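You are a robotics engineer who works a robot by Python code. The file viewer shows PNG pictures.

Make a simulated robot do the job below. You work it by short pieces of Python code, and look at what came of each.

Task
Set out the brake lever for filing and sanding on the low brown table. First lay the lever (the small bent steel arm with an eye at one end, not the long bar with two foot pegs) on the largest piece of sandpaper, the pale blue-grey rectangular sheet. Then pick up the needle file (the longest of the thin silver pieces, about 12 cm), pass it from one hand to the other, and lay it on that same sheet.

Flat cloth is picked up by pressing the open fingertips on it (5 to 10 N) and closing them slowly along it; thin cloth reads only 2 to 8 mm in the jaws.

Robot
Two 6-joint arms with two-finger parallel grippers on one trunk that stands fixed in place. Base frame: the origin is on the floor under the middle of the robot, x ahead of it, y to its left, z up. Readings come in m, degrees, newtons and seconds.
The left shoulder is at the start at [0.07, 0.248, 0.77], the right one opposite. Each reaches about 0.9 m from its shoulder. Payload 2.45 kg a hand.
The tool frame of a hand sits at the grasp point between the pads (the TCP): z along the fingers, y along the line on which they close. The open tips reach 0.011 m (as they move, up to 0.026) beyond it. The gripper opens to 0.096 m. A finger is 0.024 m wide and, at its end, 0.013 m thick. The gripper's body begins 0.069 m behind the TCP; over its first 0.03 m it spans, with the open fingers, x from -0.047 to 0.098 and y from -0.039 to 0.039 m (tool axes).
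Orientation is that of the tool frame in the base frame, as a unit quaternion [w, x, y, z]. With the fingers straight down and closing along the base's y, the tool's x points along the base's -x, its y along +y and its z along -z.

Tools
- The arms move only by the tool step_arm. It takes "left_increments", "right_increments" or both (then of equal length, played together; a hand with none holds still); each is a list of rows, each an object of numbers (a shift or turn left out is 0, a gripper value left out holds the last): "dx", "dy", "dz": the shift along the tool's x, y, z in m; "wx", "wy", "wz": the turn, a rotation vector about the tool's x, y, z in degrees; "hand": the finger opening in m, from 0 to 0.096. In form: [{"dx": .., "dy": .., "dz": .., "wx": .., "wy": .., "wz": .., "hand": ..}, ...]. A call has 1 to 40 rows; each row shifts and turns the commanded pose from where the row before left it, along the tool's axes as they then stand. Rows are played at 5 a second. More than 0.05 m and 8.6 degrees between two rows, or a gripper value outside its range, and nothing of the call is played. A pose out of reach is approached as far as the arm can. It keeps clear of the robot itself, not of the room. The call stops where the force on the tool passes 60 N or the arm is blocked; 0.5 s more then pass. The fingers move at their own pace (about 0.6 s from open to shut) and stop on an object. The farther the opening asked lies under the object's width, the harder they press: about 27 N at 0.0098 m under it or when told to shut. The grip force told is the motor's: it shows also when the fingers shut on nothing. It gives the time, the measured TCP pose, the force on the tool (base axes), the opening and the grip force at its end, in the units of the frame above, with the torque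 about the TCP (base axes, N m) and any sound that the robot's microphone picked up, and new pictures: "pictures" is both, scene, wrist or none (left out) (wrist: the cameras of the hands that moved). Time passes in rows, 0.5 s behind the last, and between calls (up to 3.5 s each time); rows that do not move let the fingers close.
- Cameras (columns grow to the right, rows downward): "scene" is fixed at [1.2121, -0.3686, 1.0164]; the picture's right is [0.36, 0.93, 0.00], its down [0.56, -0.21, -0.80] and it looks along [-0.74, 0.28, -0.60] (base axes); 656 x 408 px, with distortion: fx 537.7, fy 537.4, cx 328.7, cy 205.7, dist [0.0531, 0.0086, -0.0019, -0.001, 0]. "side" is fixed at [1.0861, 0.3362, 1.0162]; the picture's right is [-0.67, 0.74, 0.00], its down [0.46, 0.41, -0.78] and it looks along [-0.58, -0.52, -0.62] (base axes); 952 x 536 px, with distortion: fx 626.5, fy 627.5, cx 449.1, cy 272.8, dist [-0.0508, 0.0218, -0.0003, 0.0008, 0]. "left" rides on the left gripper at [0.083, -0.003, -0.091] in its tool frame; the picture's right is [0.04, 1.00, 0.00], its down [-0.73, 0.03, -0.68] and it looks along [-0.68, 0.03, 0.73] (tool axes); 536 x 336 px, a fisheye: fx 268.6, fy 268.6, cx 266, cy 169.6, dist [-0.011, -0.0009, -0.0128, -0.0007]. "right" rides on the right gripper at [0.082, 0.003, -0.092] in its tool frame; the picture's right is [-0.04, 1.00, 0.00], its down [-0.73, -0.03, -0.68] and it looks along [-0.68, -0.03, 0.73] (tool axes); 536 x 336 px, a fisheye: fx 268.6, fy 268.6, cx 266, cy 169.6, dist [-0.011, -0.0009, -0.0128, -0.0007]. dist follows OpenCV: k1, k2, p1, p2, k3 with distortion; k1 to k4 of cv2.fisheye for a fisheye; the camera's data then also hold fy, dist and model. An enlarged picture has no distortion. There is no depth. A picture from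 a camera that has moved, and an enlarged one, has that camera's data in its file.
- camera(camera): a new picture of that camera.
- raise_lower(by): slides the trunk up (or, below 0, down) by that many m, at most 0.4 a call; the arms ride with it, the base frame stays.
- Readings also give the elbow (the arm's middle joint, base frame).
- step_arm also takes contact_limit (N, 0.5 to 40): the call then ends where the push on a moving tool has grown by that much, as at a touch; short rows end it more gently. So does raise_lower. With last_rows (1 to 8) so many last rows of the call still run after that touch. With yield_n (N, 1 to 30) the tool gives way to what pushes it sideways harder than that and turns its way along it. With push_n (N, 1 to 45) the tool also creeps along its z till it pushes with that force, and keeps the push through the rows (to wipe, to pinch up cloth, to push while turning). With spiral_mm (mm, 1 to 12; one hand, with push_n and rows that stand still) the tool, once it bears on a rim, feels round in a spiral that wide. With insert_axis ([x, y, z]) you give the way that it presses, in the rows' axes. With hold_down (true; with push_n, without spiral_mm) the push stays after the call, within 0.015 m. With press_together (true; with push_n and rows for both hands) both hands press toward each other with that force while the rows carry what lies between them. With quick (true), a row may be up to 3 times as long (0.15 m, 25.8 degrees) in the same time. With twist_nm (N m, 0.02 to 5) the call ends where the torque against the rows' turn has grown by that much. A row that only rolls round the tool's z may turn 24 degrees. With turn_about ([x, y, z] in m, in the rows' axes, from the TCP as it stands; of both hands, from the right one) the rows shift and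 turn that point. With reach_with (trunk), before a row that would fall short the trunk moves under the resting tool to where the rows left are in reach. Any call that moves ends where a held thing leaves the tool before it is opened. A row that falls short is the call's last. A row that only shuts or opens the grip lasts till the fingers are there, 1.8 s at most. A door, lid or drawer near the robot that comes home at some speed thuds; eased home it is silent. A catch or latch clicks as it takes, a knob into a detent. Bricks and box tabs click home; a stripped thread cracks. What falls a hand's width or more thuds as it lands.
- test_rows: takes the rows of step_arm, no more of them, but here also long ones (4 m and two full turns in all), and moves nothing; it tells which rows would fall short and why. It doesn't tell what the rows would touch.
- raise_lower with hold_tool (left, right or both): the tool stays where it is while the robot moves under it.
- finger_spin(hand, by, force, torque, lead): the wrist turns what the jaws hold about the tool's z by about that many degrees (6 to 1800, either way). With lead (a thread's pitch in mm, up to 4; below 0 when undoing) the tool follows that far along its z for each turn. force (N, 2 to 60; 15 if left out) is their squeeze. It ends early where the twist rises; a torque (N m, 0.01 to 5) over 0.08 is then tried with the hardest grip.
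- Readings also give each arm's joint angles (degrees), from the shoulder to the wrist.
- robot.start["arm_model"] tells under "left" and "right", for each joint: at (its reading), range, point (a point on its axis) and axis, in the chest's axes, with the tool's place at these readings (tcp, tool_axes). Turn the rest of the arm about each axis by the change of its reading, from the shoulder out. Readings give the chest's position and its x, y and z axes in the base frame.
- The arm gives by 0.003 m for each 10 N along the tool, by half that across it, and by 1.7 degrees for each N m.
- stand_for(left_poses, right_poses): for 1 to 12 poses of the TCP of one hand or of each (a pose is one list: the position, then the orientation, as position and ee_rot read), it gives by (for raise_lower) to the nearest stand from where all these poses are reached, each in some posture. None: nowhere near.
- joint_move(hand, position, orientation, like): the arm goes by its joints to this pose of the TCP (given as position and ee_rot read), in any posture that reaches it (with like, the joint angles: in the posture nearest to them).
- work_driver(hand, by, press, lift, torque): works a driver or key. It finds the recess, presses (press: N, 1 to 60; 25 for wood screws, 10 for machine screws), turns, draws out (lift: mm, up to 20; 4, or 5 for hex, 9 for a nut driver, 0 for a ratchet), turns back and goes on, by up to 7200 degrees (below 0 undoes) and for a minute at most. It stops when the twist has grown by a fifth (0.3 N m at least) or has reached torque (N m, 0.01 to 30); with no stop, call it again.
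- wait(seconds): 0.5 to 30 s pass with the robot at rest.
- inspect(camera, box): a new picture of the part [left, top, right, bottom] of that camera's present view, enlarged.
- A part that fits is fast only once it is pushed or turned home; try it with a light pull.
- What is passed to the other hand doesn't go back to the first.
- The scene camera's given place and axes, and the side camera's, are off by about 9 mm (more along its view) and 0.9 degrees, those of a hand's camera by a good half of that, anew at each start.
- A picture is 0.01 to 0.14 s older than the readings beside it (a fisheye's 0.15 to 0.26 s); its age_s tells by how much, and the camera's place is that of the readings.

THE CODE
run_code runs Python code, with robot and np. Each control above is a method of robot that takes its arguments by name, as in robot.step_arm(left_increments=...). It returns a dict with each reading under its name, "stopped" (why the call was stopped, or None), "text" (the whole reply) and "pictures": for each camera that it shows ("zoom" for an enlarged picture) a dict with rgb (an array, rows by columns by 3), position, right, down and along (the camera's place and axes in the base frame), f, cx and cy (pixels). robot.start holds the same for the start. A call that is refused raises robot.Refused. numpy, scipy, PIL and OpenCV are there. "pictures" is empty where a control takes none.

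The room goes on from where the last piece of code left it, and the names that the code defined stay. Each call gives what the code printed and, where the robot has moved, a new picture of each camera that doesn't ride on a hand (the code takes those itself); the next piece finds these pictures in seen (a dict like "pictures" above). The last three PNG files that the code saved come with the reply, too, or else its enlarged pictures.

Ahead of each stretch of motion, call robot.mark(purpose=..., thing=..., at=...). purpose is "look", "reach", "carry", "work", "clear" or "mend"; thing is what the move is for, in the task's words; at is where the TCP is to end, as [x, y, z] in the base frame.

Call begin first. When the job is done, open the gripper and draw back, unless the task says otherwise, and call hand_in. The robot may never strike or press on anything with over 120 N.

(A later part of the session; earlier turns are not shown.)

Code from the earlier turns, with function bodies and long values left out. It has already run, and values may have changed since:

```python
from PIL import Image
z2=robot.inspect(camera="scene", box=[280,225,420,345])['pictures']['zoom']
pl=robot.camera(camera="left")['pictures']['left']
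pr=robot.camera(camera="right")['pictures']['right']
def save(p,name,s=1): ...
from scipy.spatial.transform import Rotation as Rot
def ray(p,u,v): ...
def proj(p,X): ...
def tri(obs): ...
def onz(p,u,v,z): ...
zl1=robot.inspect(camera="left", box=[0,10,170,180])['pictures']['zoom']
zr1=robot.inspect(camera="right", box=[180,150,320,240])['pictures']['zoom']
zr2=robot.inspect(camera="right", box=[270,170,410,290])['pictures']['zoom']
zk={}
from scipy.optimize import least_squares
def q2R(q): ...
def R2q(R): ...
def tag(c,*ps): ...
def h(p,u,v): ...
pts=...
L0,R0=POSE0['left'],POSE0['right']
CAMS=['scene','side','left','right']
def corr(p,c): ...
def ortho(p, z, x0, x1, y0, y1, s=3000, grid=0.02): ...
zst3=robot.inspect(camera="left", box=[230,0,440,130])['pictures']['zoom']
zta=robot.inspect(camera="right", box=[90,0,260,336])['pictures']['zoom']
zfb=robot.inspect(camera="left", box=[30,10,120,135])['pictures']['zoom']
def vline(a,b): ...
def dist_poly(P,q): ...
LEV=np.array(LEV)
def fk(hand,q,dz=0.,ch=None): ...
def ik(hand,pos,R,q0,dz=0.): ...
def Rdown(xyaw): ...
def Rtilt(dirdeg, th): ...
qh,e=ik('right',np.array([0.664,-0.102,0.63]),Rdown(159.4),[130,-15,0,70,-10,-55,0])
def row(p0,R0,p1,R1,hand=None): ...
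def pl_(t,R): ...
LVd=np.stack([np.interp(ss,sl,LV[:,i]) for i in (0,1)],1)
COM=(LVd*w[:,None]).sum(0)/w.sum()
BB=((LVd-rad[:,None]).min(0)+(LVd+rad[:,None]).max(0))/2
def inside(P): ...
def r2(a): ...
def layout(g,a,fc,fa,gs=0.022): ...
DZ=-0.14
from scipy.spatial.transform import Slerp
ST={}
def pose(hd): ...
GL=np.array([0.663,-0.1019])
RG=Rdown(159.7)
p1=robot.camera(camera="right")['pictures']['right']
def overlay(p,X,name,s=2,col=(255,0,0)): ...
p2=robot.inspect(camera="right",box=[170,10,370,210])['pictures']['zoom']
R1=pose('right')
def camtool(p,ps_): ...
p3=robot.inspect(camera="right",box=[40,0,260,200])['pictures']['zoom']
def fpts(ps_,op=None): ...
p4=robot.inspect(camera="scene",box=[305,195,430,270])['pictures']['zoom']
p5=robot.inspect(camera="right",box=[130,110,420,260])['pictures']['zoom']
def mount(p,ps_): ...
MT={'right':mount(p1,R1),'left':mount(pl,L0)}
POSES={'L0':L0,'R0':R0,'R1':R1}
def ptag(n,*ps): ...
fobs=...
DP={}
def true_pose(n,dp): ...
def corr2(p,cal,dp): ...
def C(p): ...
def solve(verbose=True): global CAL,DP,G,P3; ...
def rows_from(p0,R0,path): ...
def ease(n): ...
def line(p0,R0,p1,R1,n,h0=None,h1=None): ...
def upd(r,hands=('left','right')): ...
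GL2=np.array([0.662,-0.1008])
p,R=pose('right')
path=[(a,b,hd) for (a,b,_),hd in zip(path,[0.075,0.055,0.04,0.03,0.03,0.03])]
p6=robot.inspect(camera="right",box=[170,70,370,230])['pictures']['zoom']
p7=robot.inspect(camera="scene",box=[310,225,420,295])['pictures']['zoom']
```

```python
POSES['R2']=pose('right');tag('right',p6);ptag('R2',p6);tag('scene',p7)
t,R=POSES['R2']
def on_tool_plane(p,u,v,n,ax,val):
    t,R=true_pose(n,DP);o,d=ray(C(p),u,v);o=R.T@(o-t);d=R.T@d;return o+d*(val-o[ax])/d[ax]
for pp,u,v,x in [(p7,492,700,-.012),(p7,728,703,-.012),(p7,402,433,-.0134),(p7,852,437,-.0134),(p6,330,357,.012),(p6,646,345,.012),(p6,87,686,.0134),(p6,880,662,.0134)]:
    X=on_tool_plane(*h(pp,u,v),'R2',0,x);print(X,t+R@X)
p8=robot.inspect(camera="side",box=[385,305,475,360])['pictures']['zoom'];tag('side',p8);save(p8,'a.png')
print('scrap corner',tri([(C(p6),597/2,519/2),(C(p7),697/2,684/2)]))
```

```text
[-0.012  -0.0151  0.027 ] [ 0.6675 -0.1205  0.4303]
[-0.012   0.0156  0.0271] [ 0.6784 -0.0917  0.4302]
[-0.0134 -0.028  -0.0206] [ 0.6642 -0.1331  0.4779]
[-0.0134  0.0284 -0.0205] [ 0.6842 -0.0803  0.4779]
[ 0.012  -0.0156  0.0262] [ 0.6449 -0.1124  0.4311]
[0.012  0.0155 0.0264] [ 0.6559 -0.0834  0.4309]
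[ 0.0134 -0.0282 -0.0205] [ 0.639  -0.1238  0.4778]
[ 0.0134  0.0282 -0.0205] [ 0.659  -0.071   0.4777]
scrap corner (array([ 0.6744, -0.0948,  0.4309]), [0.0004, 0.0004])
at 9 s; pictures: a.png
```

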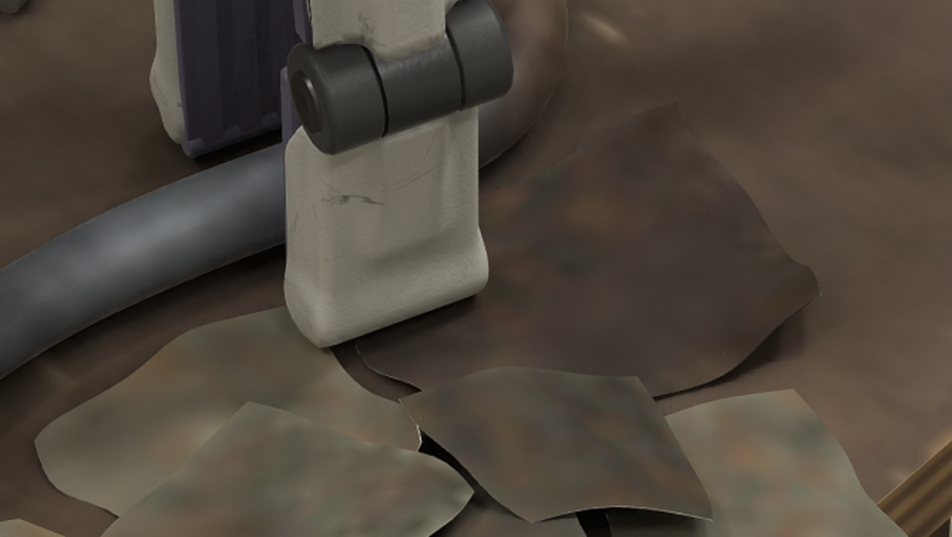

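```python
r=upd(robot.step_arm(right_increments=[dict(dz=-0.001,dy=0.0006,hand=0.026),dict(hand=0.016),dict(hand=0.0)]),['right'])
POSES['R3']=pose('right')
p9=robot.inspect(camera="right",box=[170,70,370,230])['pictures']['zoom'];tag('right',p9);ptag('R3',p9);save(p9,'a.png',2)
p10=robot.inspect(camera="scene",box=[280,225,420,345])['pictures']['zoom'];tag('scene',p10);save(p10,'b.png',2)
```

```text
time_s: 10.1
right_position: [0.6613, -0.101, 0.4594]
right_ee_rot: [-0.001, 0.181, 0.984, 0.0]
right_force: [-0.6, 0.2, -0.1]
right_mean force: [0.06, 0.17, 0.22]
right_torque: [0.0, 0.02, 0.01]
right_opening: 0.0126
right_finger_force: 26.5
right_joint angles: [124.9, -16.2, 0.0, 66.9, 10.9, -57.2, 28.3]
right_elbow: [0.3843, -0.1419, 0.8099]
right joints allow a turn about the tool's z of: [140.0, -200.0]
trunk travel left (down, up): [-0.114, 0.726]
chest position: [0.0031, 0.0003, 0.6294] 
stopped: None
at 10 s; pictures: scene, side, a.png, b.png
```

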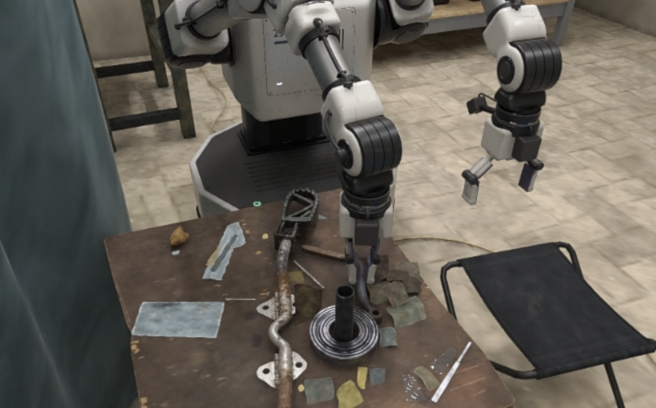

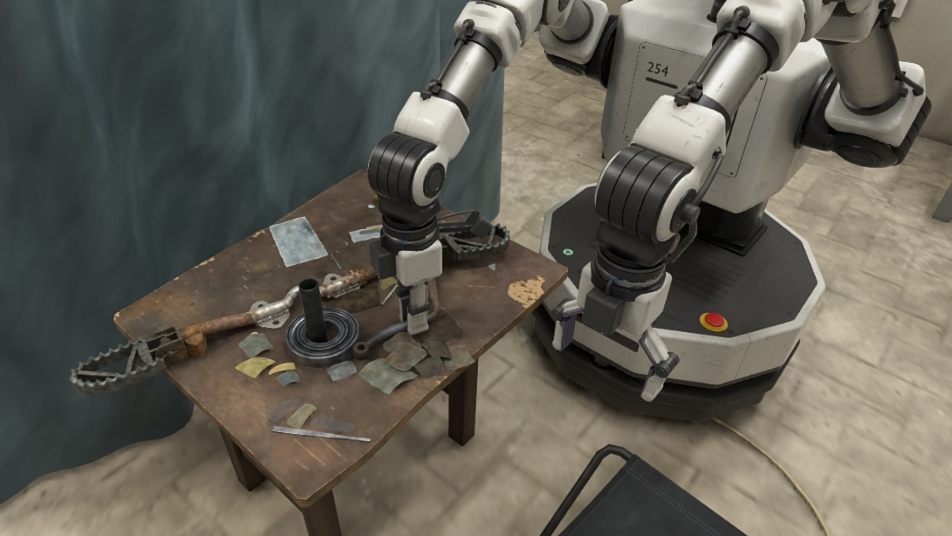

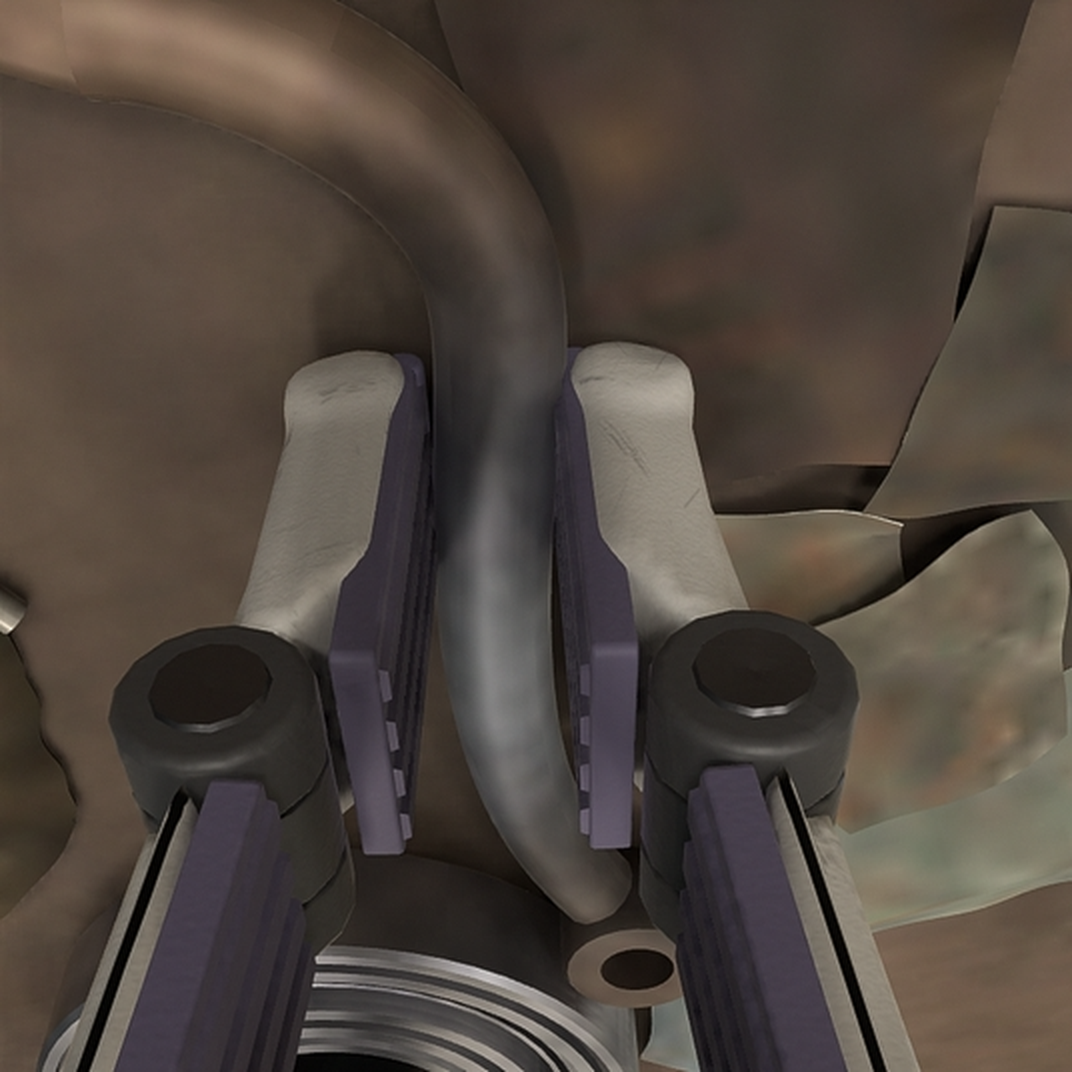

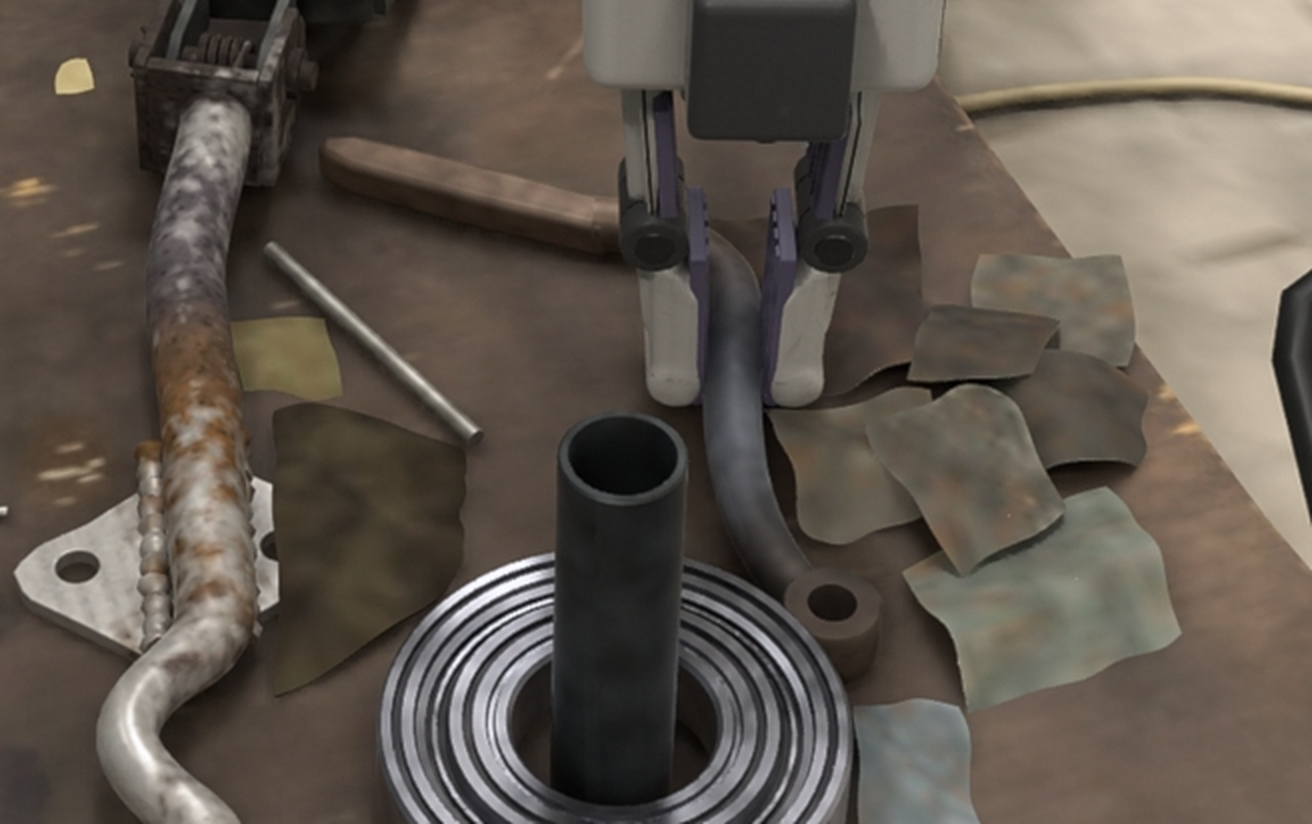

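```python
robot.mark(purpose="carry",thing="brake lever",at=[0.636,-0.351,0.460])
p,R=pose('right')
r=upd(robot.step_arm(right_increments=rows_from(p,R,line(p,R,p+[0,0.002,0.035],R,4))),['right'])
POSES['R4']=pose('right')
p11=robot.inspect(camera="right",box=[60,0,380,240])['pictures']['zoom'];tag('right',p11);ptag('R4',p11);save(p11,'a.png',2)
p12=robot.inspect(camera="scene",box=[280,210,420,330])['pictures']['zoom'];tag('scene',p12);save(p12,'b.png',2)
p13=robot.inspect(camera="side", box=[330,230,490,390])['pictures']['zoom'];tag('side',p13);save(p13,'c.png')
```

```text
time_s: 11.3
right_position: [0.6615, -0.1, 0.494]
right_ee_rot: [-0.001, 0.181, 0.984, 0.0]
right_force: [0.4, 0.0, -1.4]
right_torque: [0.02, 0.01, 0.0]
right_opening: 0.0126
right_finger_force: 26.4
right_joint angles: [127.9, -16.3, 0.0, 65.9, 11.3, -61.1, 28.3]
right_elbow: [0.3759, -0.1442, 0.8278]
right joints allow a turn about the tool's z of: [140.0, -200.0]
trunk travel left (down, up): [-0.114, 0.726]
chest position: [0.0032, 0.0003, 0.6294] 
stopped: None
at 11 s; pictures: scene, side, a.png, b.png, c.png
```

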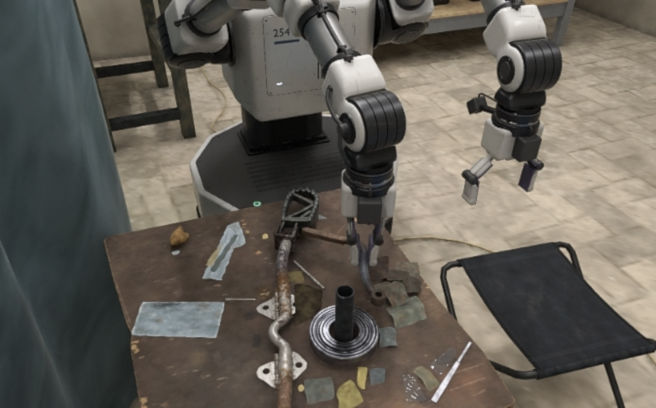

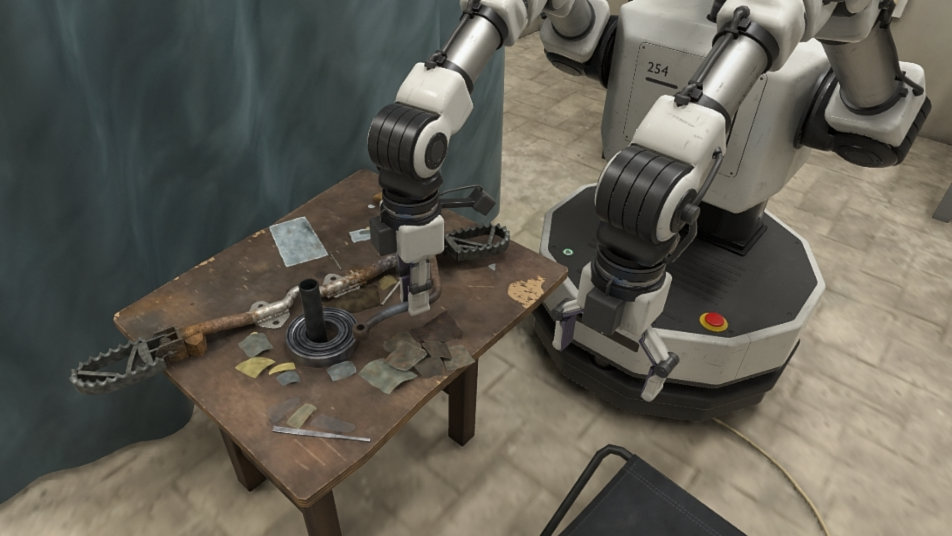

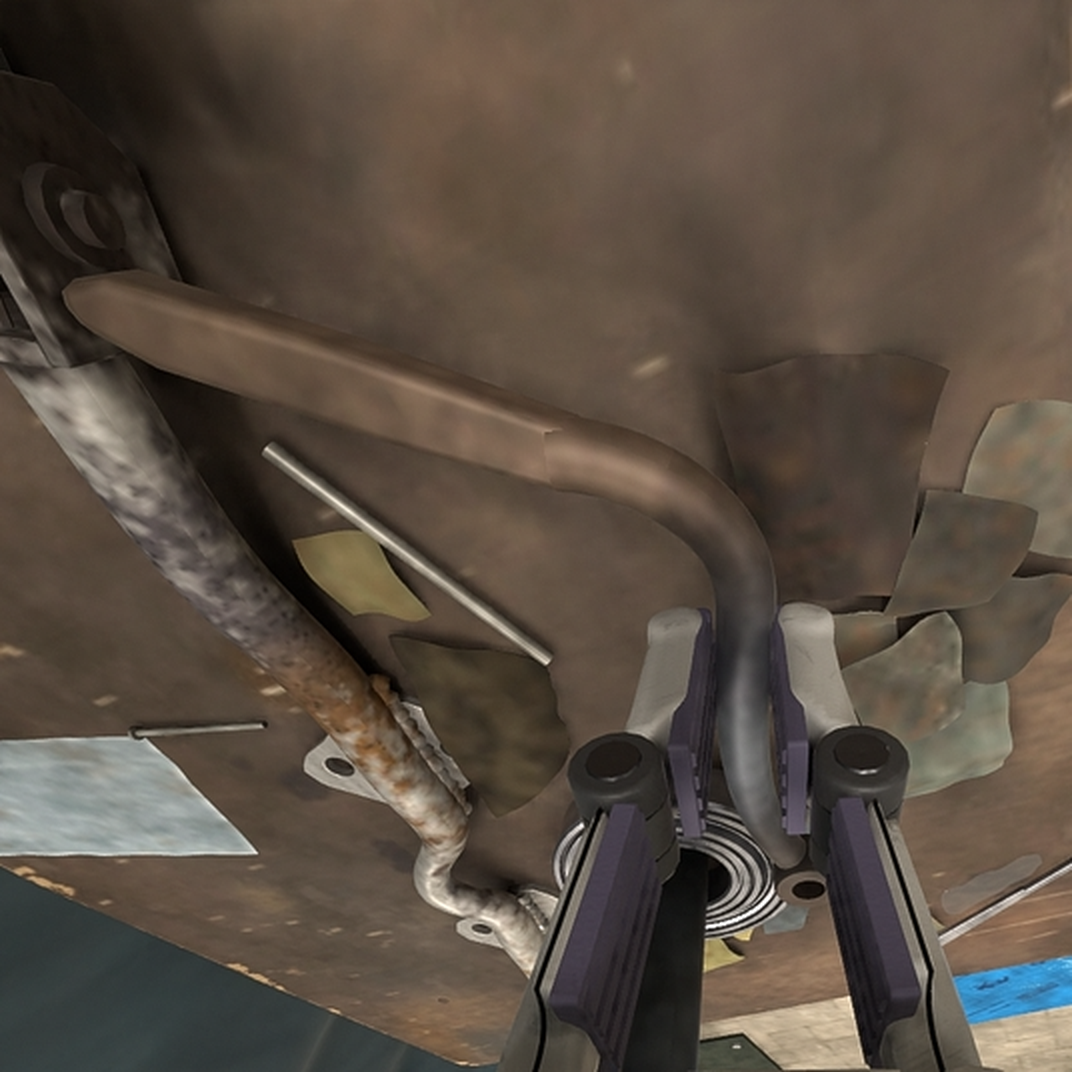

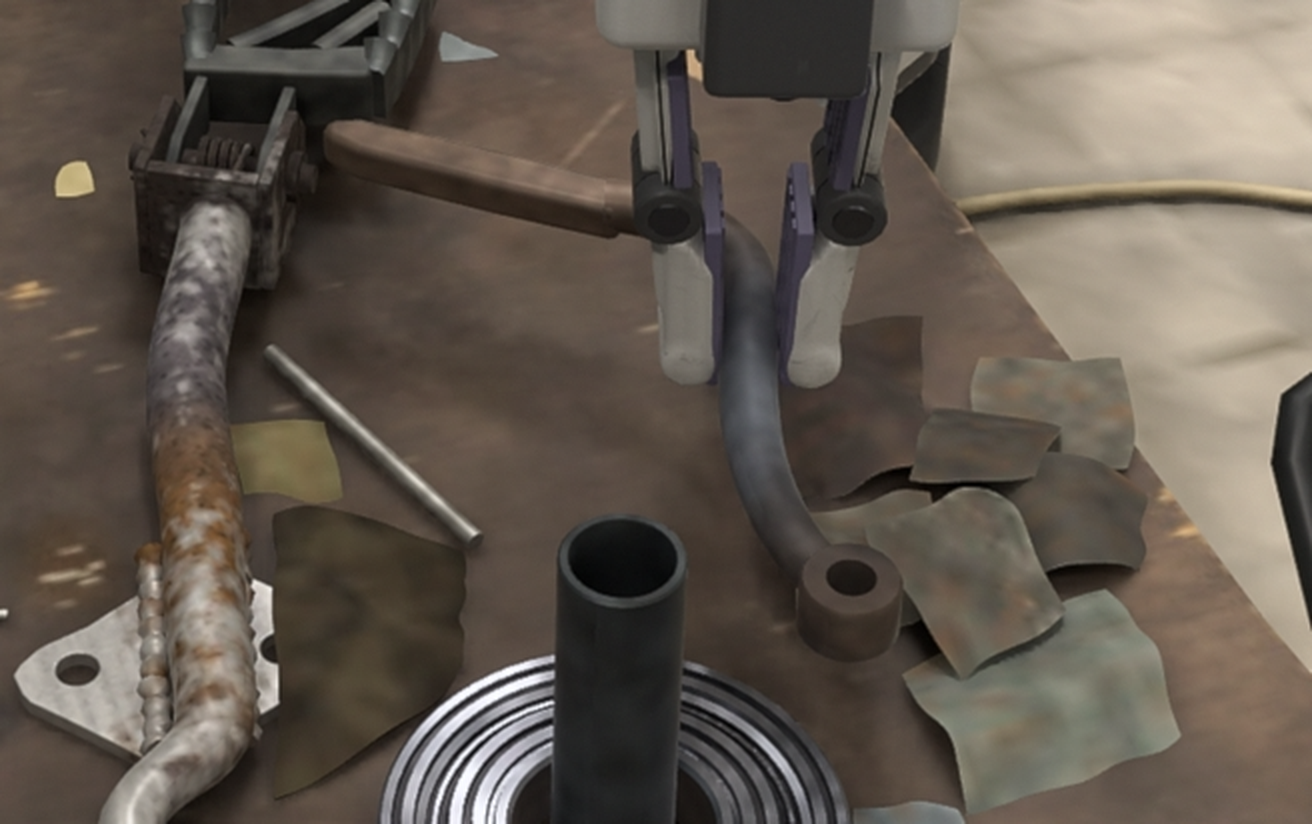

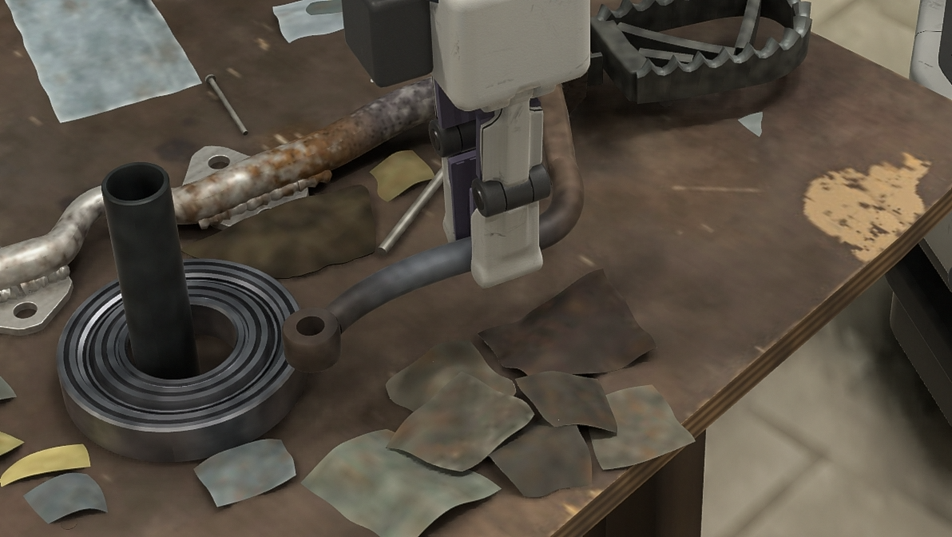

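```python
def T(obs): return tri([(C(p),u,v) for p,u,v in obs])
A0=[T(pts['eye']),T([(z2,151,86),h(p3,488,357),h(zfb,232,243)]),T([(z2,294,102),h(p2,172,129),h(p4,357,643)])]
A1=[T([h(p11,808,888),h(p12,851,577),(p13,310,325)]),T([h(p11,65,296),h(p12,325,141)]),T([h(p11,544,432),h(p12,606,181)])]
for a,b in zip(A0,A1): print(a,b)
A0=np.array([a[0] for a in A0]);A1=np.array([a[0] for a in A1])
Rk,rs=Rot.align_vectors(A1-A1.mean(0),A0-A0.mean(0));print(np.degrees(Rk.as_rotvec()),rs)
Rk=Rk.as_matrix();tk=A1.mean(0)-Rk@A0.mean(0)
# TCP pose in the lever's start frame
t,R=pose('right');tg=Rk.T@(t-tk);Rg=Rk.T@R;print(tg,Rg)
SH=np.array([P3['sheet'+k][:2] for k in 'ABCD']);SC=SH.mean(0)
LVd+=[-0.0008,0.0006];COM+=[-0.0008,0.0006];BB+=[-0.0008,0.0006];GL=GL+[-0.0008,0.0006]
GP=np.array([0.6355,-0.351]);AP=54.5
Image.fromarray(layout(GP,AP,np.array([0.665,-0.3823]),-113)).save('a.png')
Rz=Rot.from_euler('z',AP,degrees=True).as_matrix()
tP=Rz@(tg-[*GL,0])+[*GP,0.0008];RP=Rz@Rg;print(tP,RP)
q,e=ik('right',tP,RP,qh,DZ);print(q,e,fk('right',q,DZ)[2][3])
```

```text
(array([ 0.7428, -0.1082,  0.4423]), [0.0001, 0.0004, 0.0004, 0.0, 0.0001]) (array([ 0.742 , -0.1127,  0.478 ]), [0.0005, 0.0003, 0.0002])
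(array([ 0.5684, -0.1734,  0.4361]), [0.0014, 0.0009, 0.0007]) (array([ 0.5629, -0.1651,  0.4705]), [0.0013, 0.0013])
(array([ 0.6058, -0.1155,  0.4386]), [0.0013, 0.0008, 0.0005]) (array([ 0.6047, -0.1105,  0.4743]), [0.0004, 0.0004])
[ 1.3616  0.0266 -4.0831] 0.0005308606282164977
[ 0.6618 -0.1008  0.458 ] [[-0.9575  0.2884 -0.0007]
 [ 0.2883  0.9572 -0.0235]
 [-0.0061 -0.0227 -0.9997]]
frac 0.65 com [0.0275] bb [0.019] file in 0.0016 [0.0098] gap 0.0063 finger 0.008 tip [ 0.6388 -0.4675] eye [ 0.6879 -0.2895]
[ 0.6348 -0.351   0.4588] [[-0.7908 -0.6118  0.0187]
 [-0.6121  0.7907 -0.0142]
 [-0.0061 -0.0227 -0.9997]]
[129.6966  12.4631   0.      78.8648 -11.2694 -49.4995 -40.1905] 3.1431998577913762e-12 [ 0.3718 -0.3286  0.8392]
at 11 s; pictures: a.png
```

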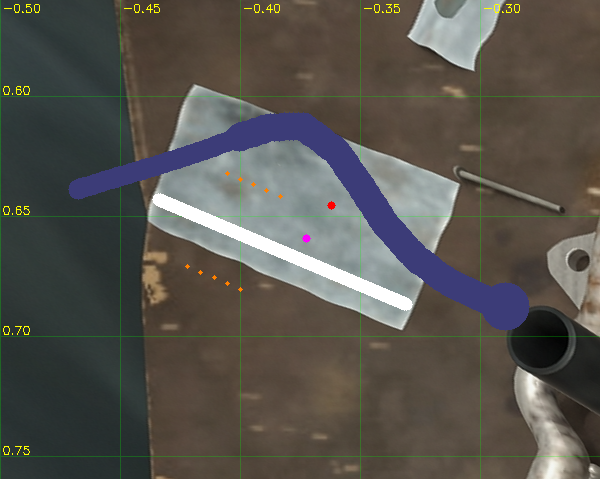

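```python
def bez(P,R0,R1,n,rs=(0,1),h0=None,h1=None,hs=(0,1)):
    P=np.array(P,float);sp=Slerp([0,1],Rot.from_matrix([R0,R1]));out=[]
    from math import comb
    m=len(P)-1;uu=np.linspace(0,1,400);Q=sum(comb(m,k)*(uu**k*(1-uu)**(m-k))[:,None]*P[k] for k in range(m+1))
    al=np.r_[0,np.cumsum(np.linalg.norm(np.diff(Q,axis=0),axis=1))];al/=al[-1]
    for s in ease(n):
        q=np.array([np.interp(s,al,Q[:,i]) for i in range(3)])
        f=np.clip((s-hs[0])/(hs[1]-hs[0]),0,1)
        out.append((q,sp(np.clip((s-rs[0])/(rs[1]-rs[0]),0,1)).as_matrix(),None if h1 is None else h0*(1-f)+h1*f))
    return out
def chk(rows): print(len(rows),'rows; max',max(np.linalg.norm([r['dx'],r['dy'],r['dz']]) for r in rows).round(4),max(np.linalg.norm([r['wx'],r['wy'],r['wz']]) for r in rows).round(2))
p,R=pose('right')
path=bez([p,[0.655,-0.10,0.585],[tP[0],tP[1],0.60],tP+[0,0,0.010]],R,RP,16,rs=(0.05,0.9))
LT=(np.c_[LVd,np.full(len(LVd),0.428)]-tg)@Rg
for a,b,_ in path:
    W=LT@b.T+a;print(a,'low',W[:,2].min().round(3),'tube dist',(np.linalg.norm(W[:,:2]-P3['tube'][:2],axis=1).min()-0.0225).round(3))
rows=rows_from(p,R,path);chk(rows)
tr=robot.test_rows(right_increments=rows)['text'];print(tr)
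if 'short' not in tr or 'no row' in tr.lower():
    r=upd(robot.step_arm(right_increments=rows),['right'])
    POSES['R5']=pose('right')
    p14=robot.camera(camera="right")['pictures']['right'];tag('right',p14);ptag('R5',p14);overlay(p14,np.array(list(P3.values()))[:5],'a.png')
    p15=robot.inspect(camera="scene", box=[100,260,290,380])['pictures']['zoom'];tag('scene',p15);save(p15,'b.png',2)
```

```text
[ 0.6607 -0.101   0.5037] low 0.472 tube dist 0.041
[ 0.6594 -0.1059  0.517 ] low 0.485 tube dist 0.039
[ 0.6575 -0.1169  0.5312] low 0.5 tube dist 0.035
[ 0.6553 -0.1338  0.5439] low 0.512 tube dist 0.027
[ 0.6528 -0.1553  0.5539] low 0.522 tube dist 0.018
[ 0.6501 -0.18    0.5607] low 0.529 tube dist 0.014
[ 0.6475 -0.2067  0.5643] low 0.533 tube dist 0.019
[ 0.6449 -0.2343  0.5644] low 0.533 tube dist 0.032
[ 0.6424 -0.2616  0.5608] low 0.53 tube dist 0.05
[ 0.6402 -0.2875  0.5533] low 0.523 tube dist 0.068
[ 0.6382 -0.3105  0.5417] low 0.511 tube dist 0.085
[ 0.6367 -0.3288  0.5266] low 0.496 tube dist 0.1
[ 0.6356 -0.3413  0.5094] low 0.479 tube dist 0.109
[ 0.6351 -0.348   0.4926] low 0.463 tube dist 0.115
[ 0.6349 -0.3505  0.4786] low 0.449 tube dist 0.117
[ 0.6348 -0.351   0.4688] low 0.439 tube dist 0.118
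16 rows; max 0.0277 5.69
every row is in reach
time_s: 15.7
right_position: [0.6372, -0.3492, 0.4691]
right_ee_rot: [0.009, -0.325, 0.946, -0.011]
right_force: [-0.6, -0.1, -1.6]
right_torque: [0.07, -0.01, 0.01]
right_opening: 0.0126
right_finger_force: 26.8
right_joint angles: [131.4, 12.2, 0.0, 79.6, -11.3, -49.9, -40.0]
right_elbow: [0.3641, -0.3296, 0.8468]
right joints allow a turn about the tool's z of: [210.0, -130.0]
trunk travel left (down, up): [-0.114, 0.726]
chest position: [0.0021, -0.0008, 0.6293] 
stopped: None
at 16 s; pictures: scene, side, a.png, b.png
```

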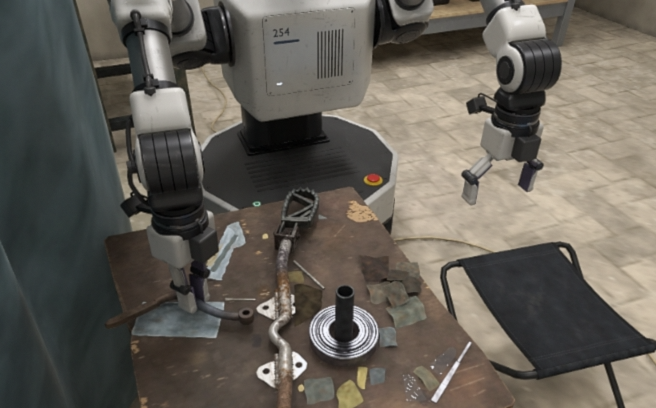

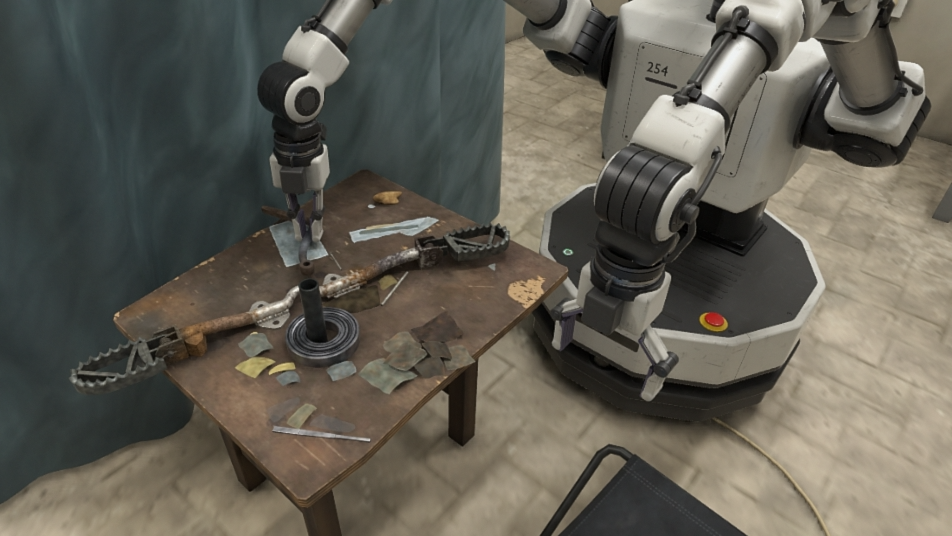

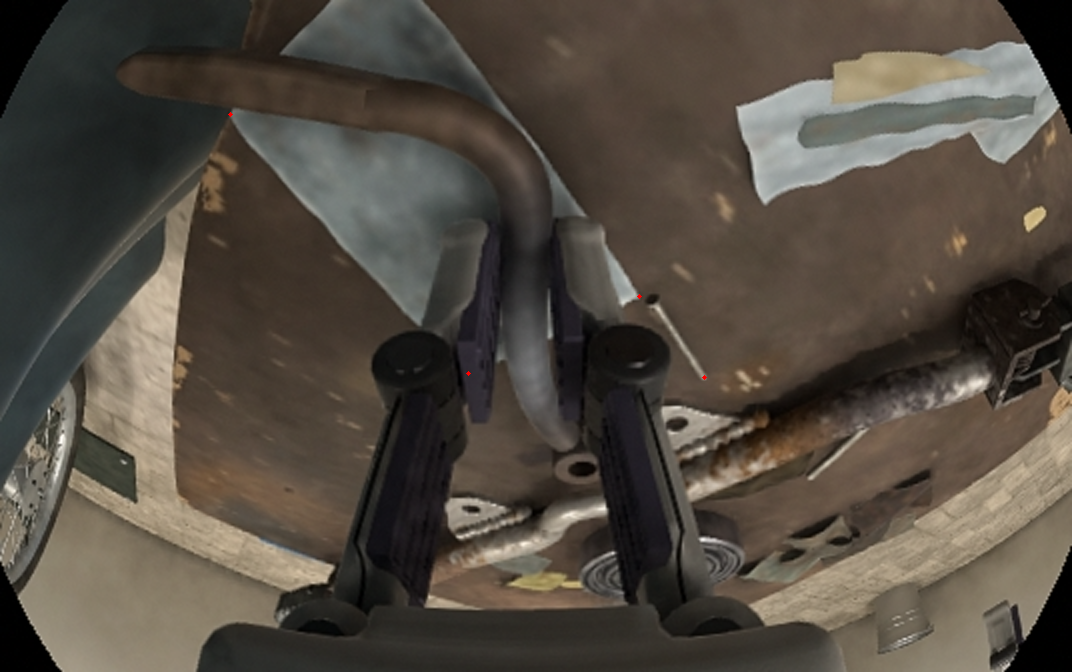

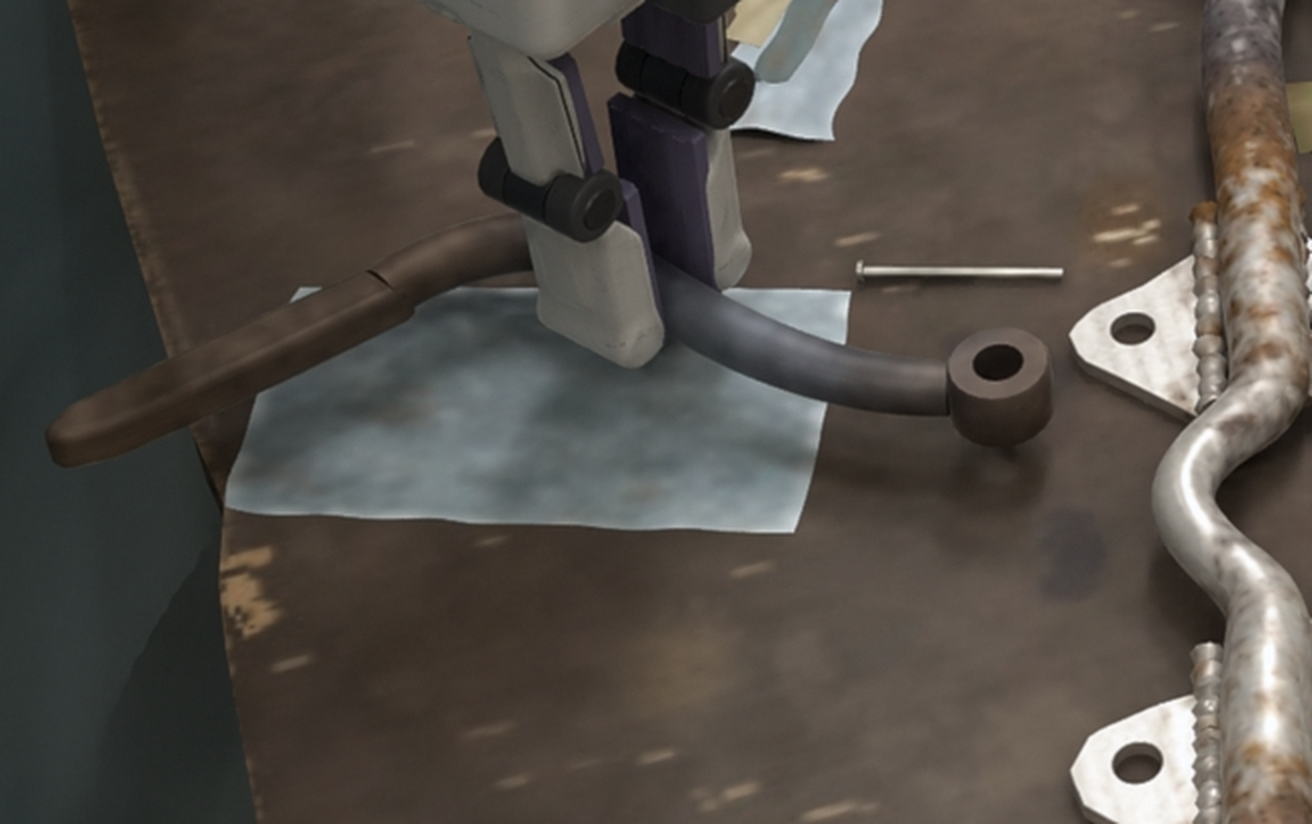

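```python
print('eye',T([(p14,581/2,468/2),h(p15,998,362)]),'tip',T([(p14,117/2,74/2),h(p15,47,440)]))
p,R=pose('right')
tgt=np.array([0.6352,-0.3503,0.4575])
path=[(np.array([*tgt[:2],z]),R,None) for z in (0.464,0.4615,0.460,0.4587,0.4575)]
r=upd(robot.step_arm(right_increments=rows_from(p,R,path),contact_limit=3),['right'])
p16=robot.inspect(camera="scene", box=[100,260,290,380])['pictures']['zoom'];tag('scene',p16);save(p16,'b.png',2)
p17=robot.inspect(camera="side", box=[230,190,390,290])['pictures']['zoom'];tag('side',p17);save(p17,'c.png')
```

```text
eye (array([ 0.6904, -0.2877,  0.4541]), [0.0003, 0.0003]) tip (array([ 0.6424, -0.4671,  0.4499]), [0.0004, 0.0004])
time_s: 17.0
right_position: [0.633, -0.3507, 0.4591]
right_ee_rot: [0.009, -0.324, 0.946, -0.01]
right_force: [0.6, 0.8, -0.8]
right_torque: [0.04, -0.02, -0.01]
right_opening: 0.0126
right_finger_force: 26.3
right_joint angles: [130.7, 12.5, 0.0, 80.4, -11.7, -48.4, -39.8]
right_elbow: [0.3674, -0.3297, 0.8456]
right joints allow a turn about the tool's z of: [210.0, -130.0]
trunk travel left (down, up): [-0.114, 0.726]
chest position: [0.0021, -0.0008, 0.6293] 
stopped: None
at 17 s; pictures: scene, side, b.png, c.png
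```

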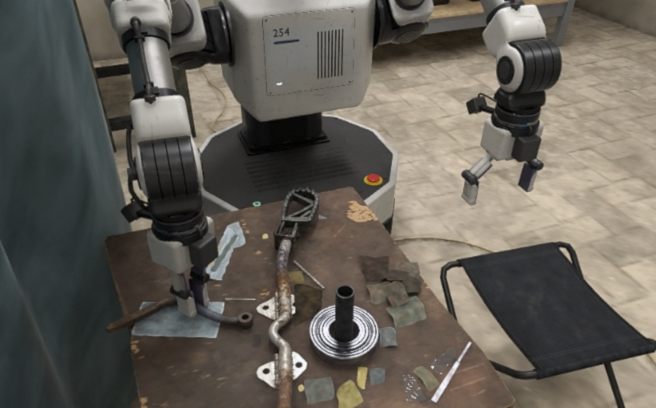

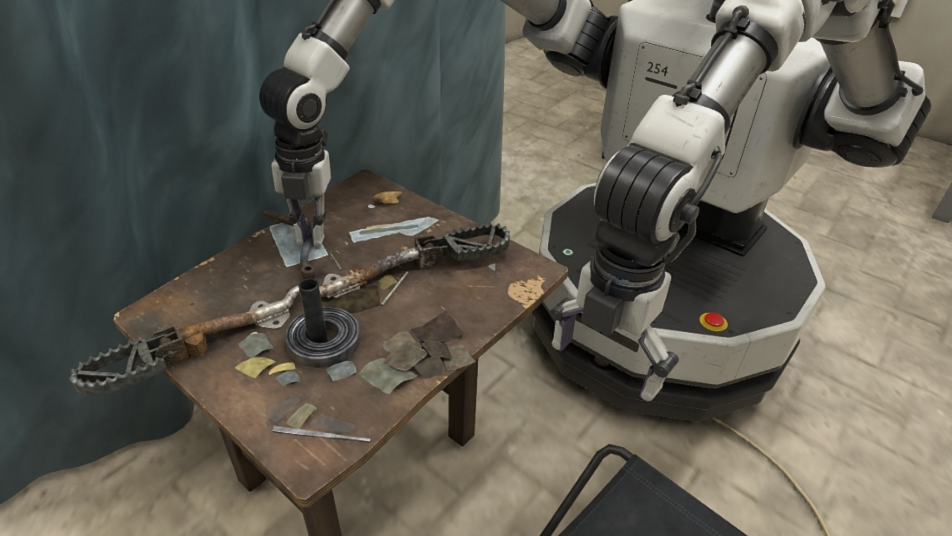

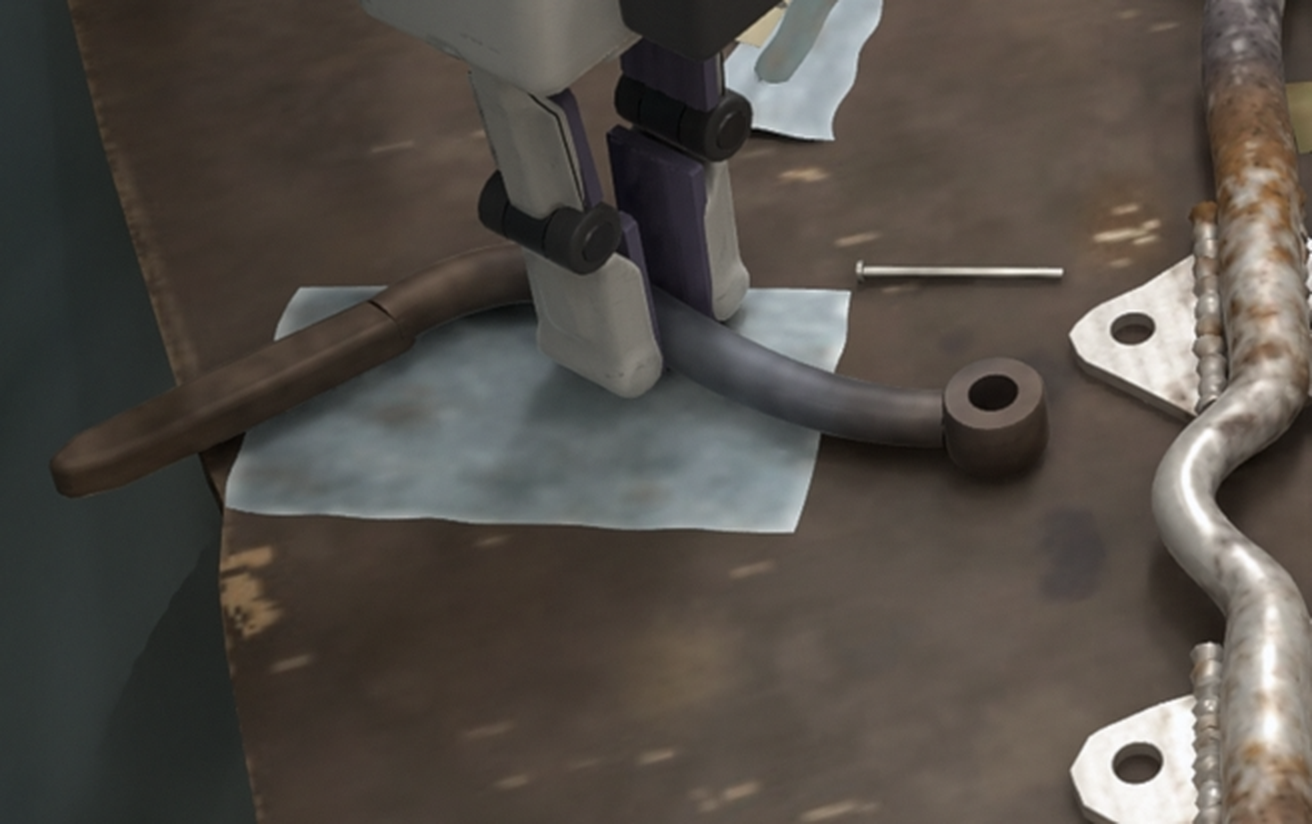

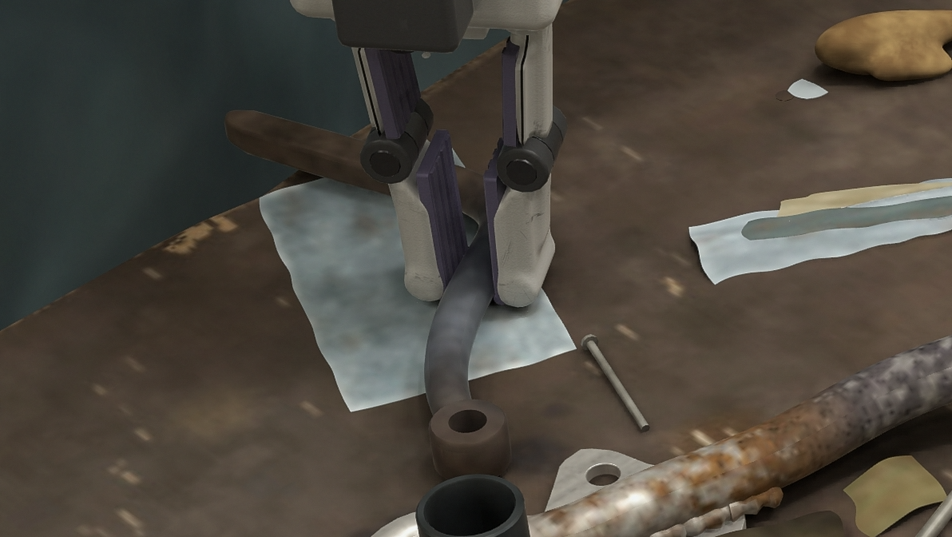

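```python
print('eye',T([(p17,467,421),h(p16,993,393)]),'tip',T([(p17,226,125),h(p16,52,470)]))
r=upd(robot.step_arm(right_increments=[dict(dz=0.0007),dict(dz=0.0007)],contact_limit=2.5),['right'])
robot.mark(purpose="clear",thing="brake lever",at=[0.634,-0.345,0.53])
r=upd(robot.step_arm(right_increments=[dict(hand=0.017),dict(hand=0.028)]),['right'])
p18=robot.inspect(camera="scene", box=[100,260,290,380])['pictures']['zoom'];tag('scene',p18);save(p18,'b.png',2)
p19=robot.inspect(camera="side", box=[230,190,390,290])['pictures']['zoom'];tag('side',p19);save(p19,'c.png')
```

```text
eye (array([ 0.6885, -0.2889,  0.4437]), [0.0001, 0.0001]) tip (array([ 0.6397, -0.4688,  0.4373]), [0.0013, 0.0013])
time_s: 18.0
right_position: [0.6326, -0.3507, 0.4592]
right_ee_rot: [0.008, -0.324, 0.946, -0.011]
right_force: [1.4, -0.6, -1.0]
right_torque: [0.0, 0.0, 0.02]
right_opening: 0.0126
right_finger_force: 26.8
right_joint angles: [130.7, 12.5, 0.0, 80.5, -11.7, -48.4, -39.8]
right_elbow: [0.3703, -0.3271, 0.8462]
right joints allow a turn about the tool's z of: [210.0, -130.0]
trunk travel left (down, up): [-0.114, 0.726]
chest position: [0.0021, -0.0008, 0.6293]
stopped in row 2 (right hand): the force on the tool changed by as much as was asked; the commanded pose now lies on the row's line, as far along as the tool got 
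stopped: stopped in row 2 (right hand): the force on the tool changed by as much as was asked; the commanded pose now lies on the row's line, as far along as the tool got
time_s: 19.0
right_position: [0.633, -0.3503, 0.4587]
right_ee_rot: [0.008, -0.324, 0.946, -0.01]
right_force: [0.3, -0.4, -0.9]
right_mean force: [0.03, 0.02, 0.0]
right_torque: [-0.02, -0.02, 0.0]
right_opening: 0.0277
right_finger_force: 0.1
right_joint angles: [130.6, 12.4, 0.0, 80.3, -11.5, -48.5, -39.9]
right_elbow: [0.3677, -0.3274, 0.8453]
right joints allow a turn about the tool's z of: [210.0, -130.0]
trunk travel left (down, up): [-0.114, 0.726]
chest position: [0.002, -0.0008, 0.6293] 
stopped: None
at 19 s; pictures: scene, side, b.png, c.png
```

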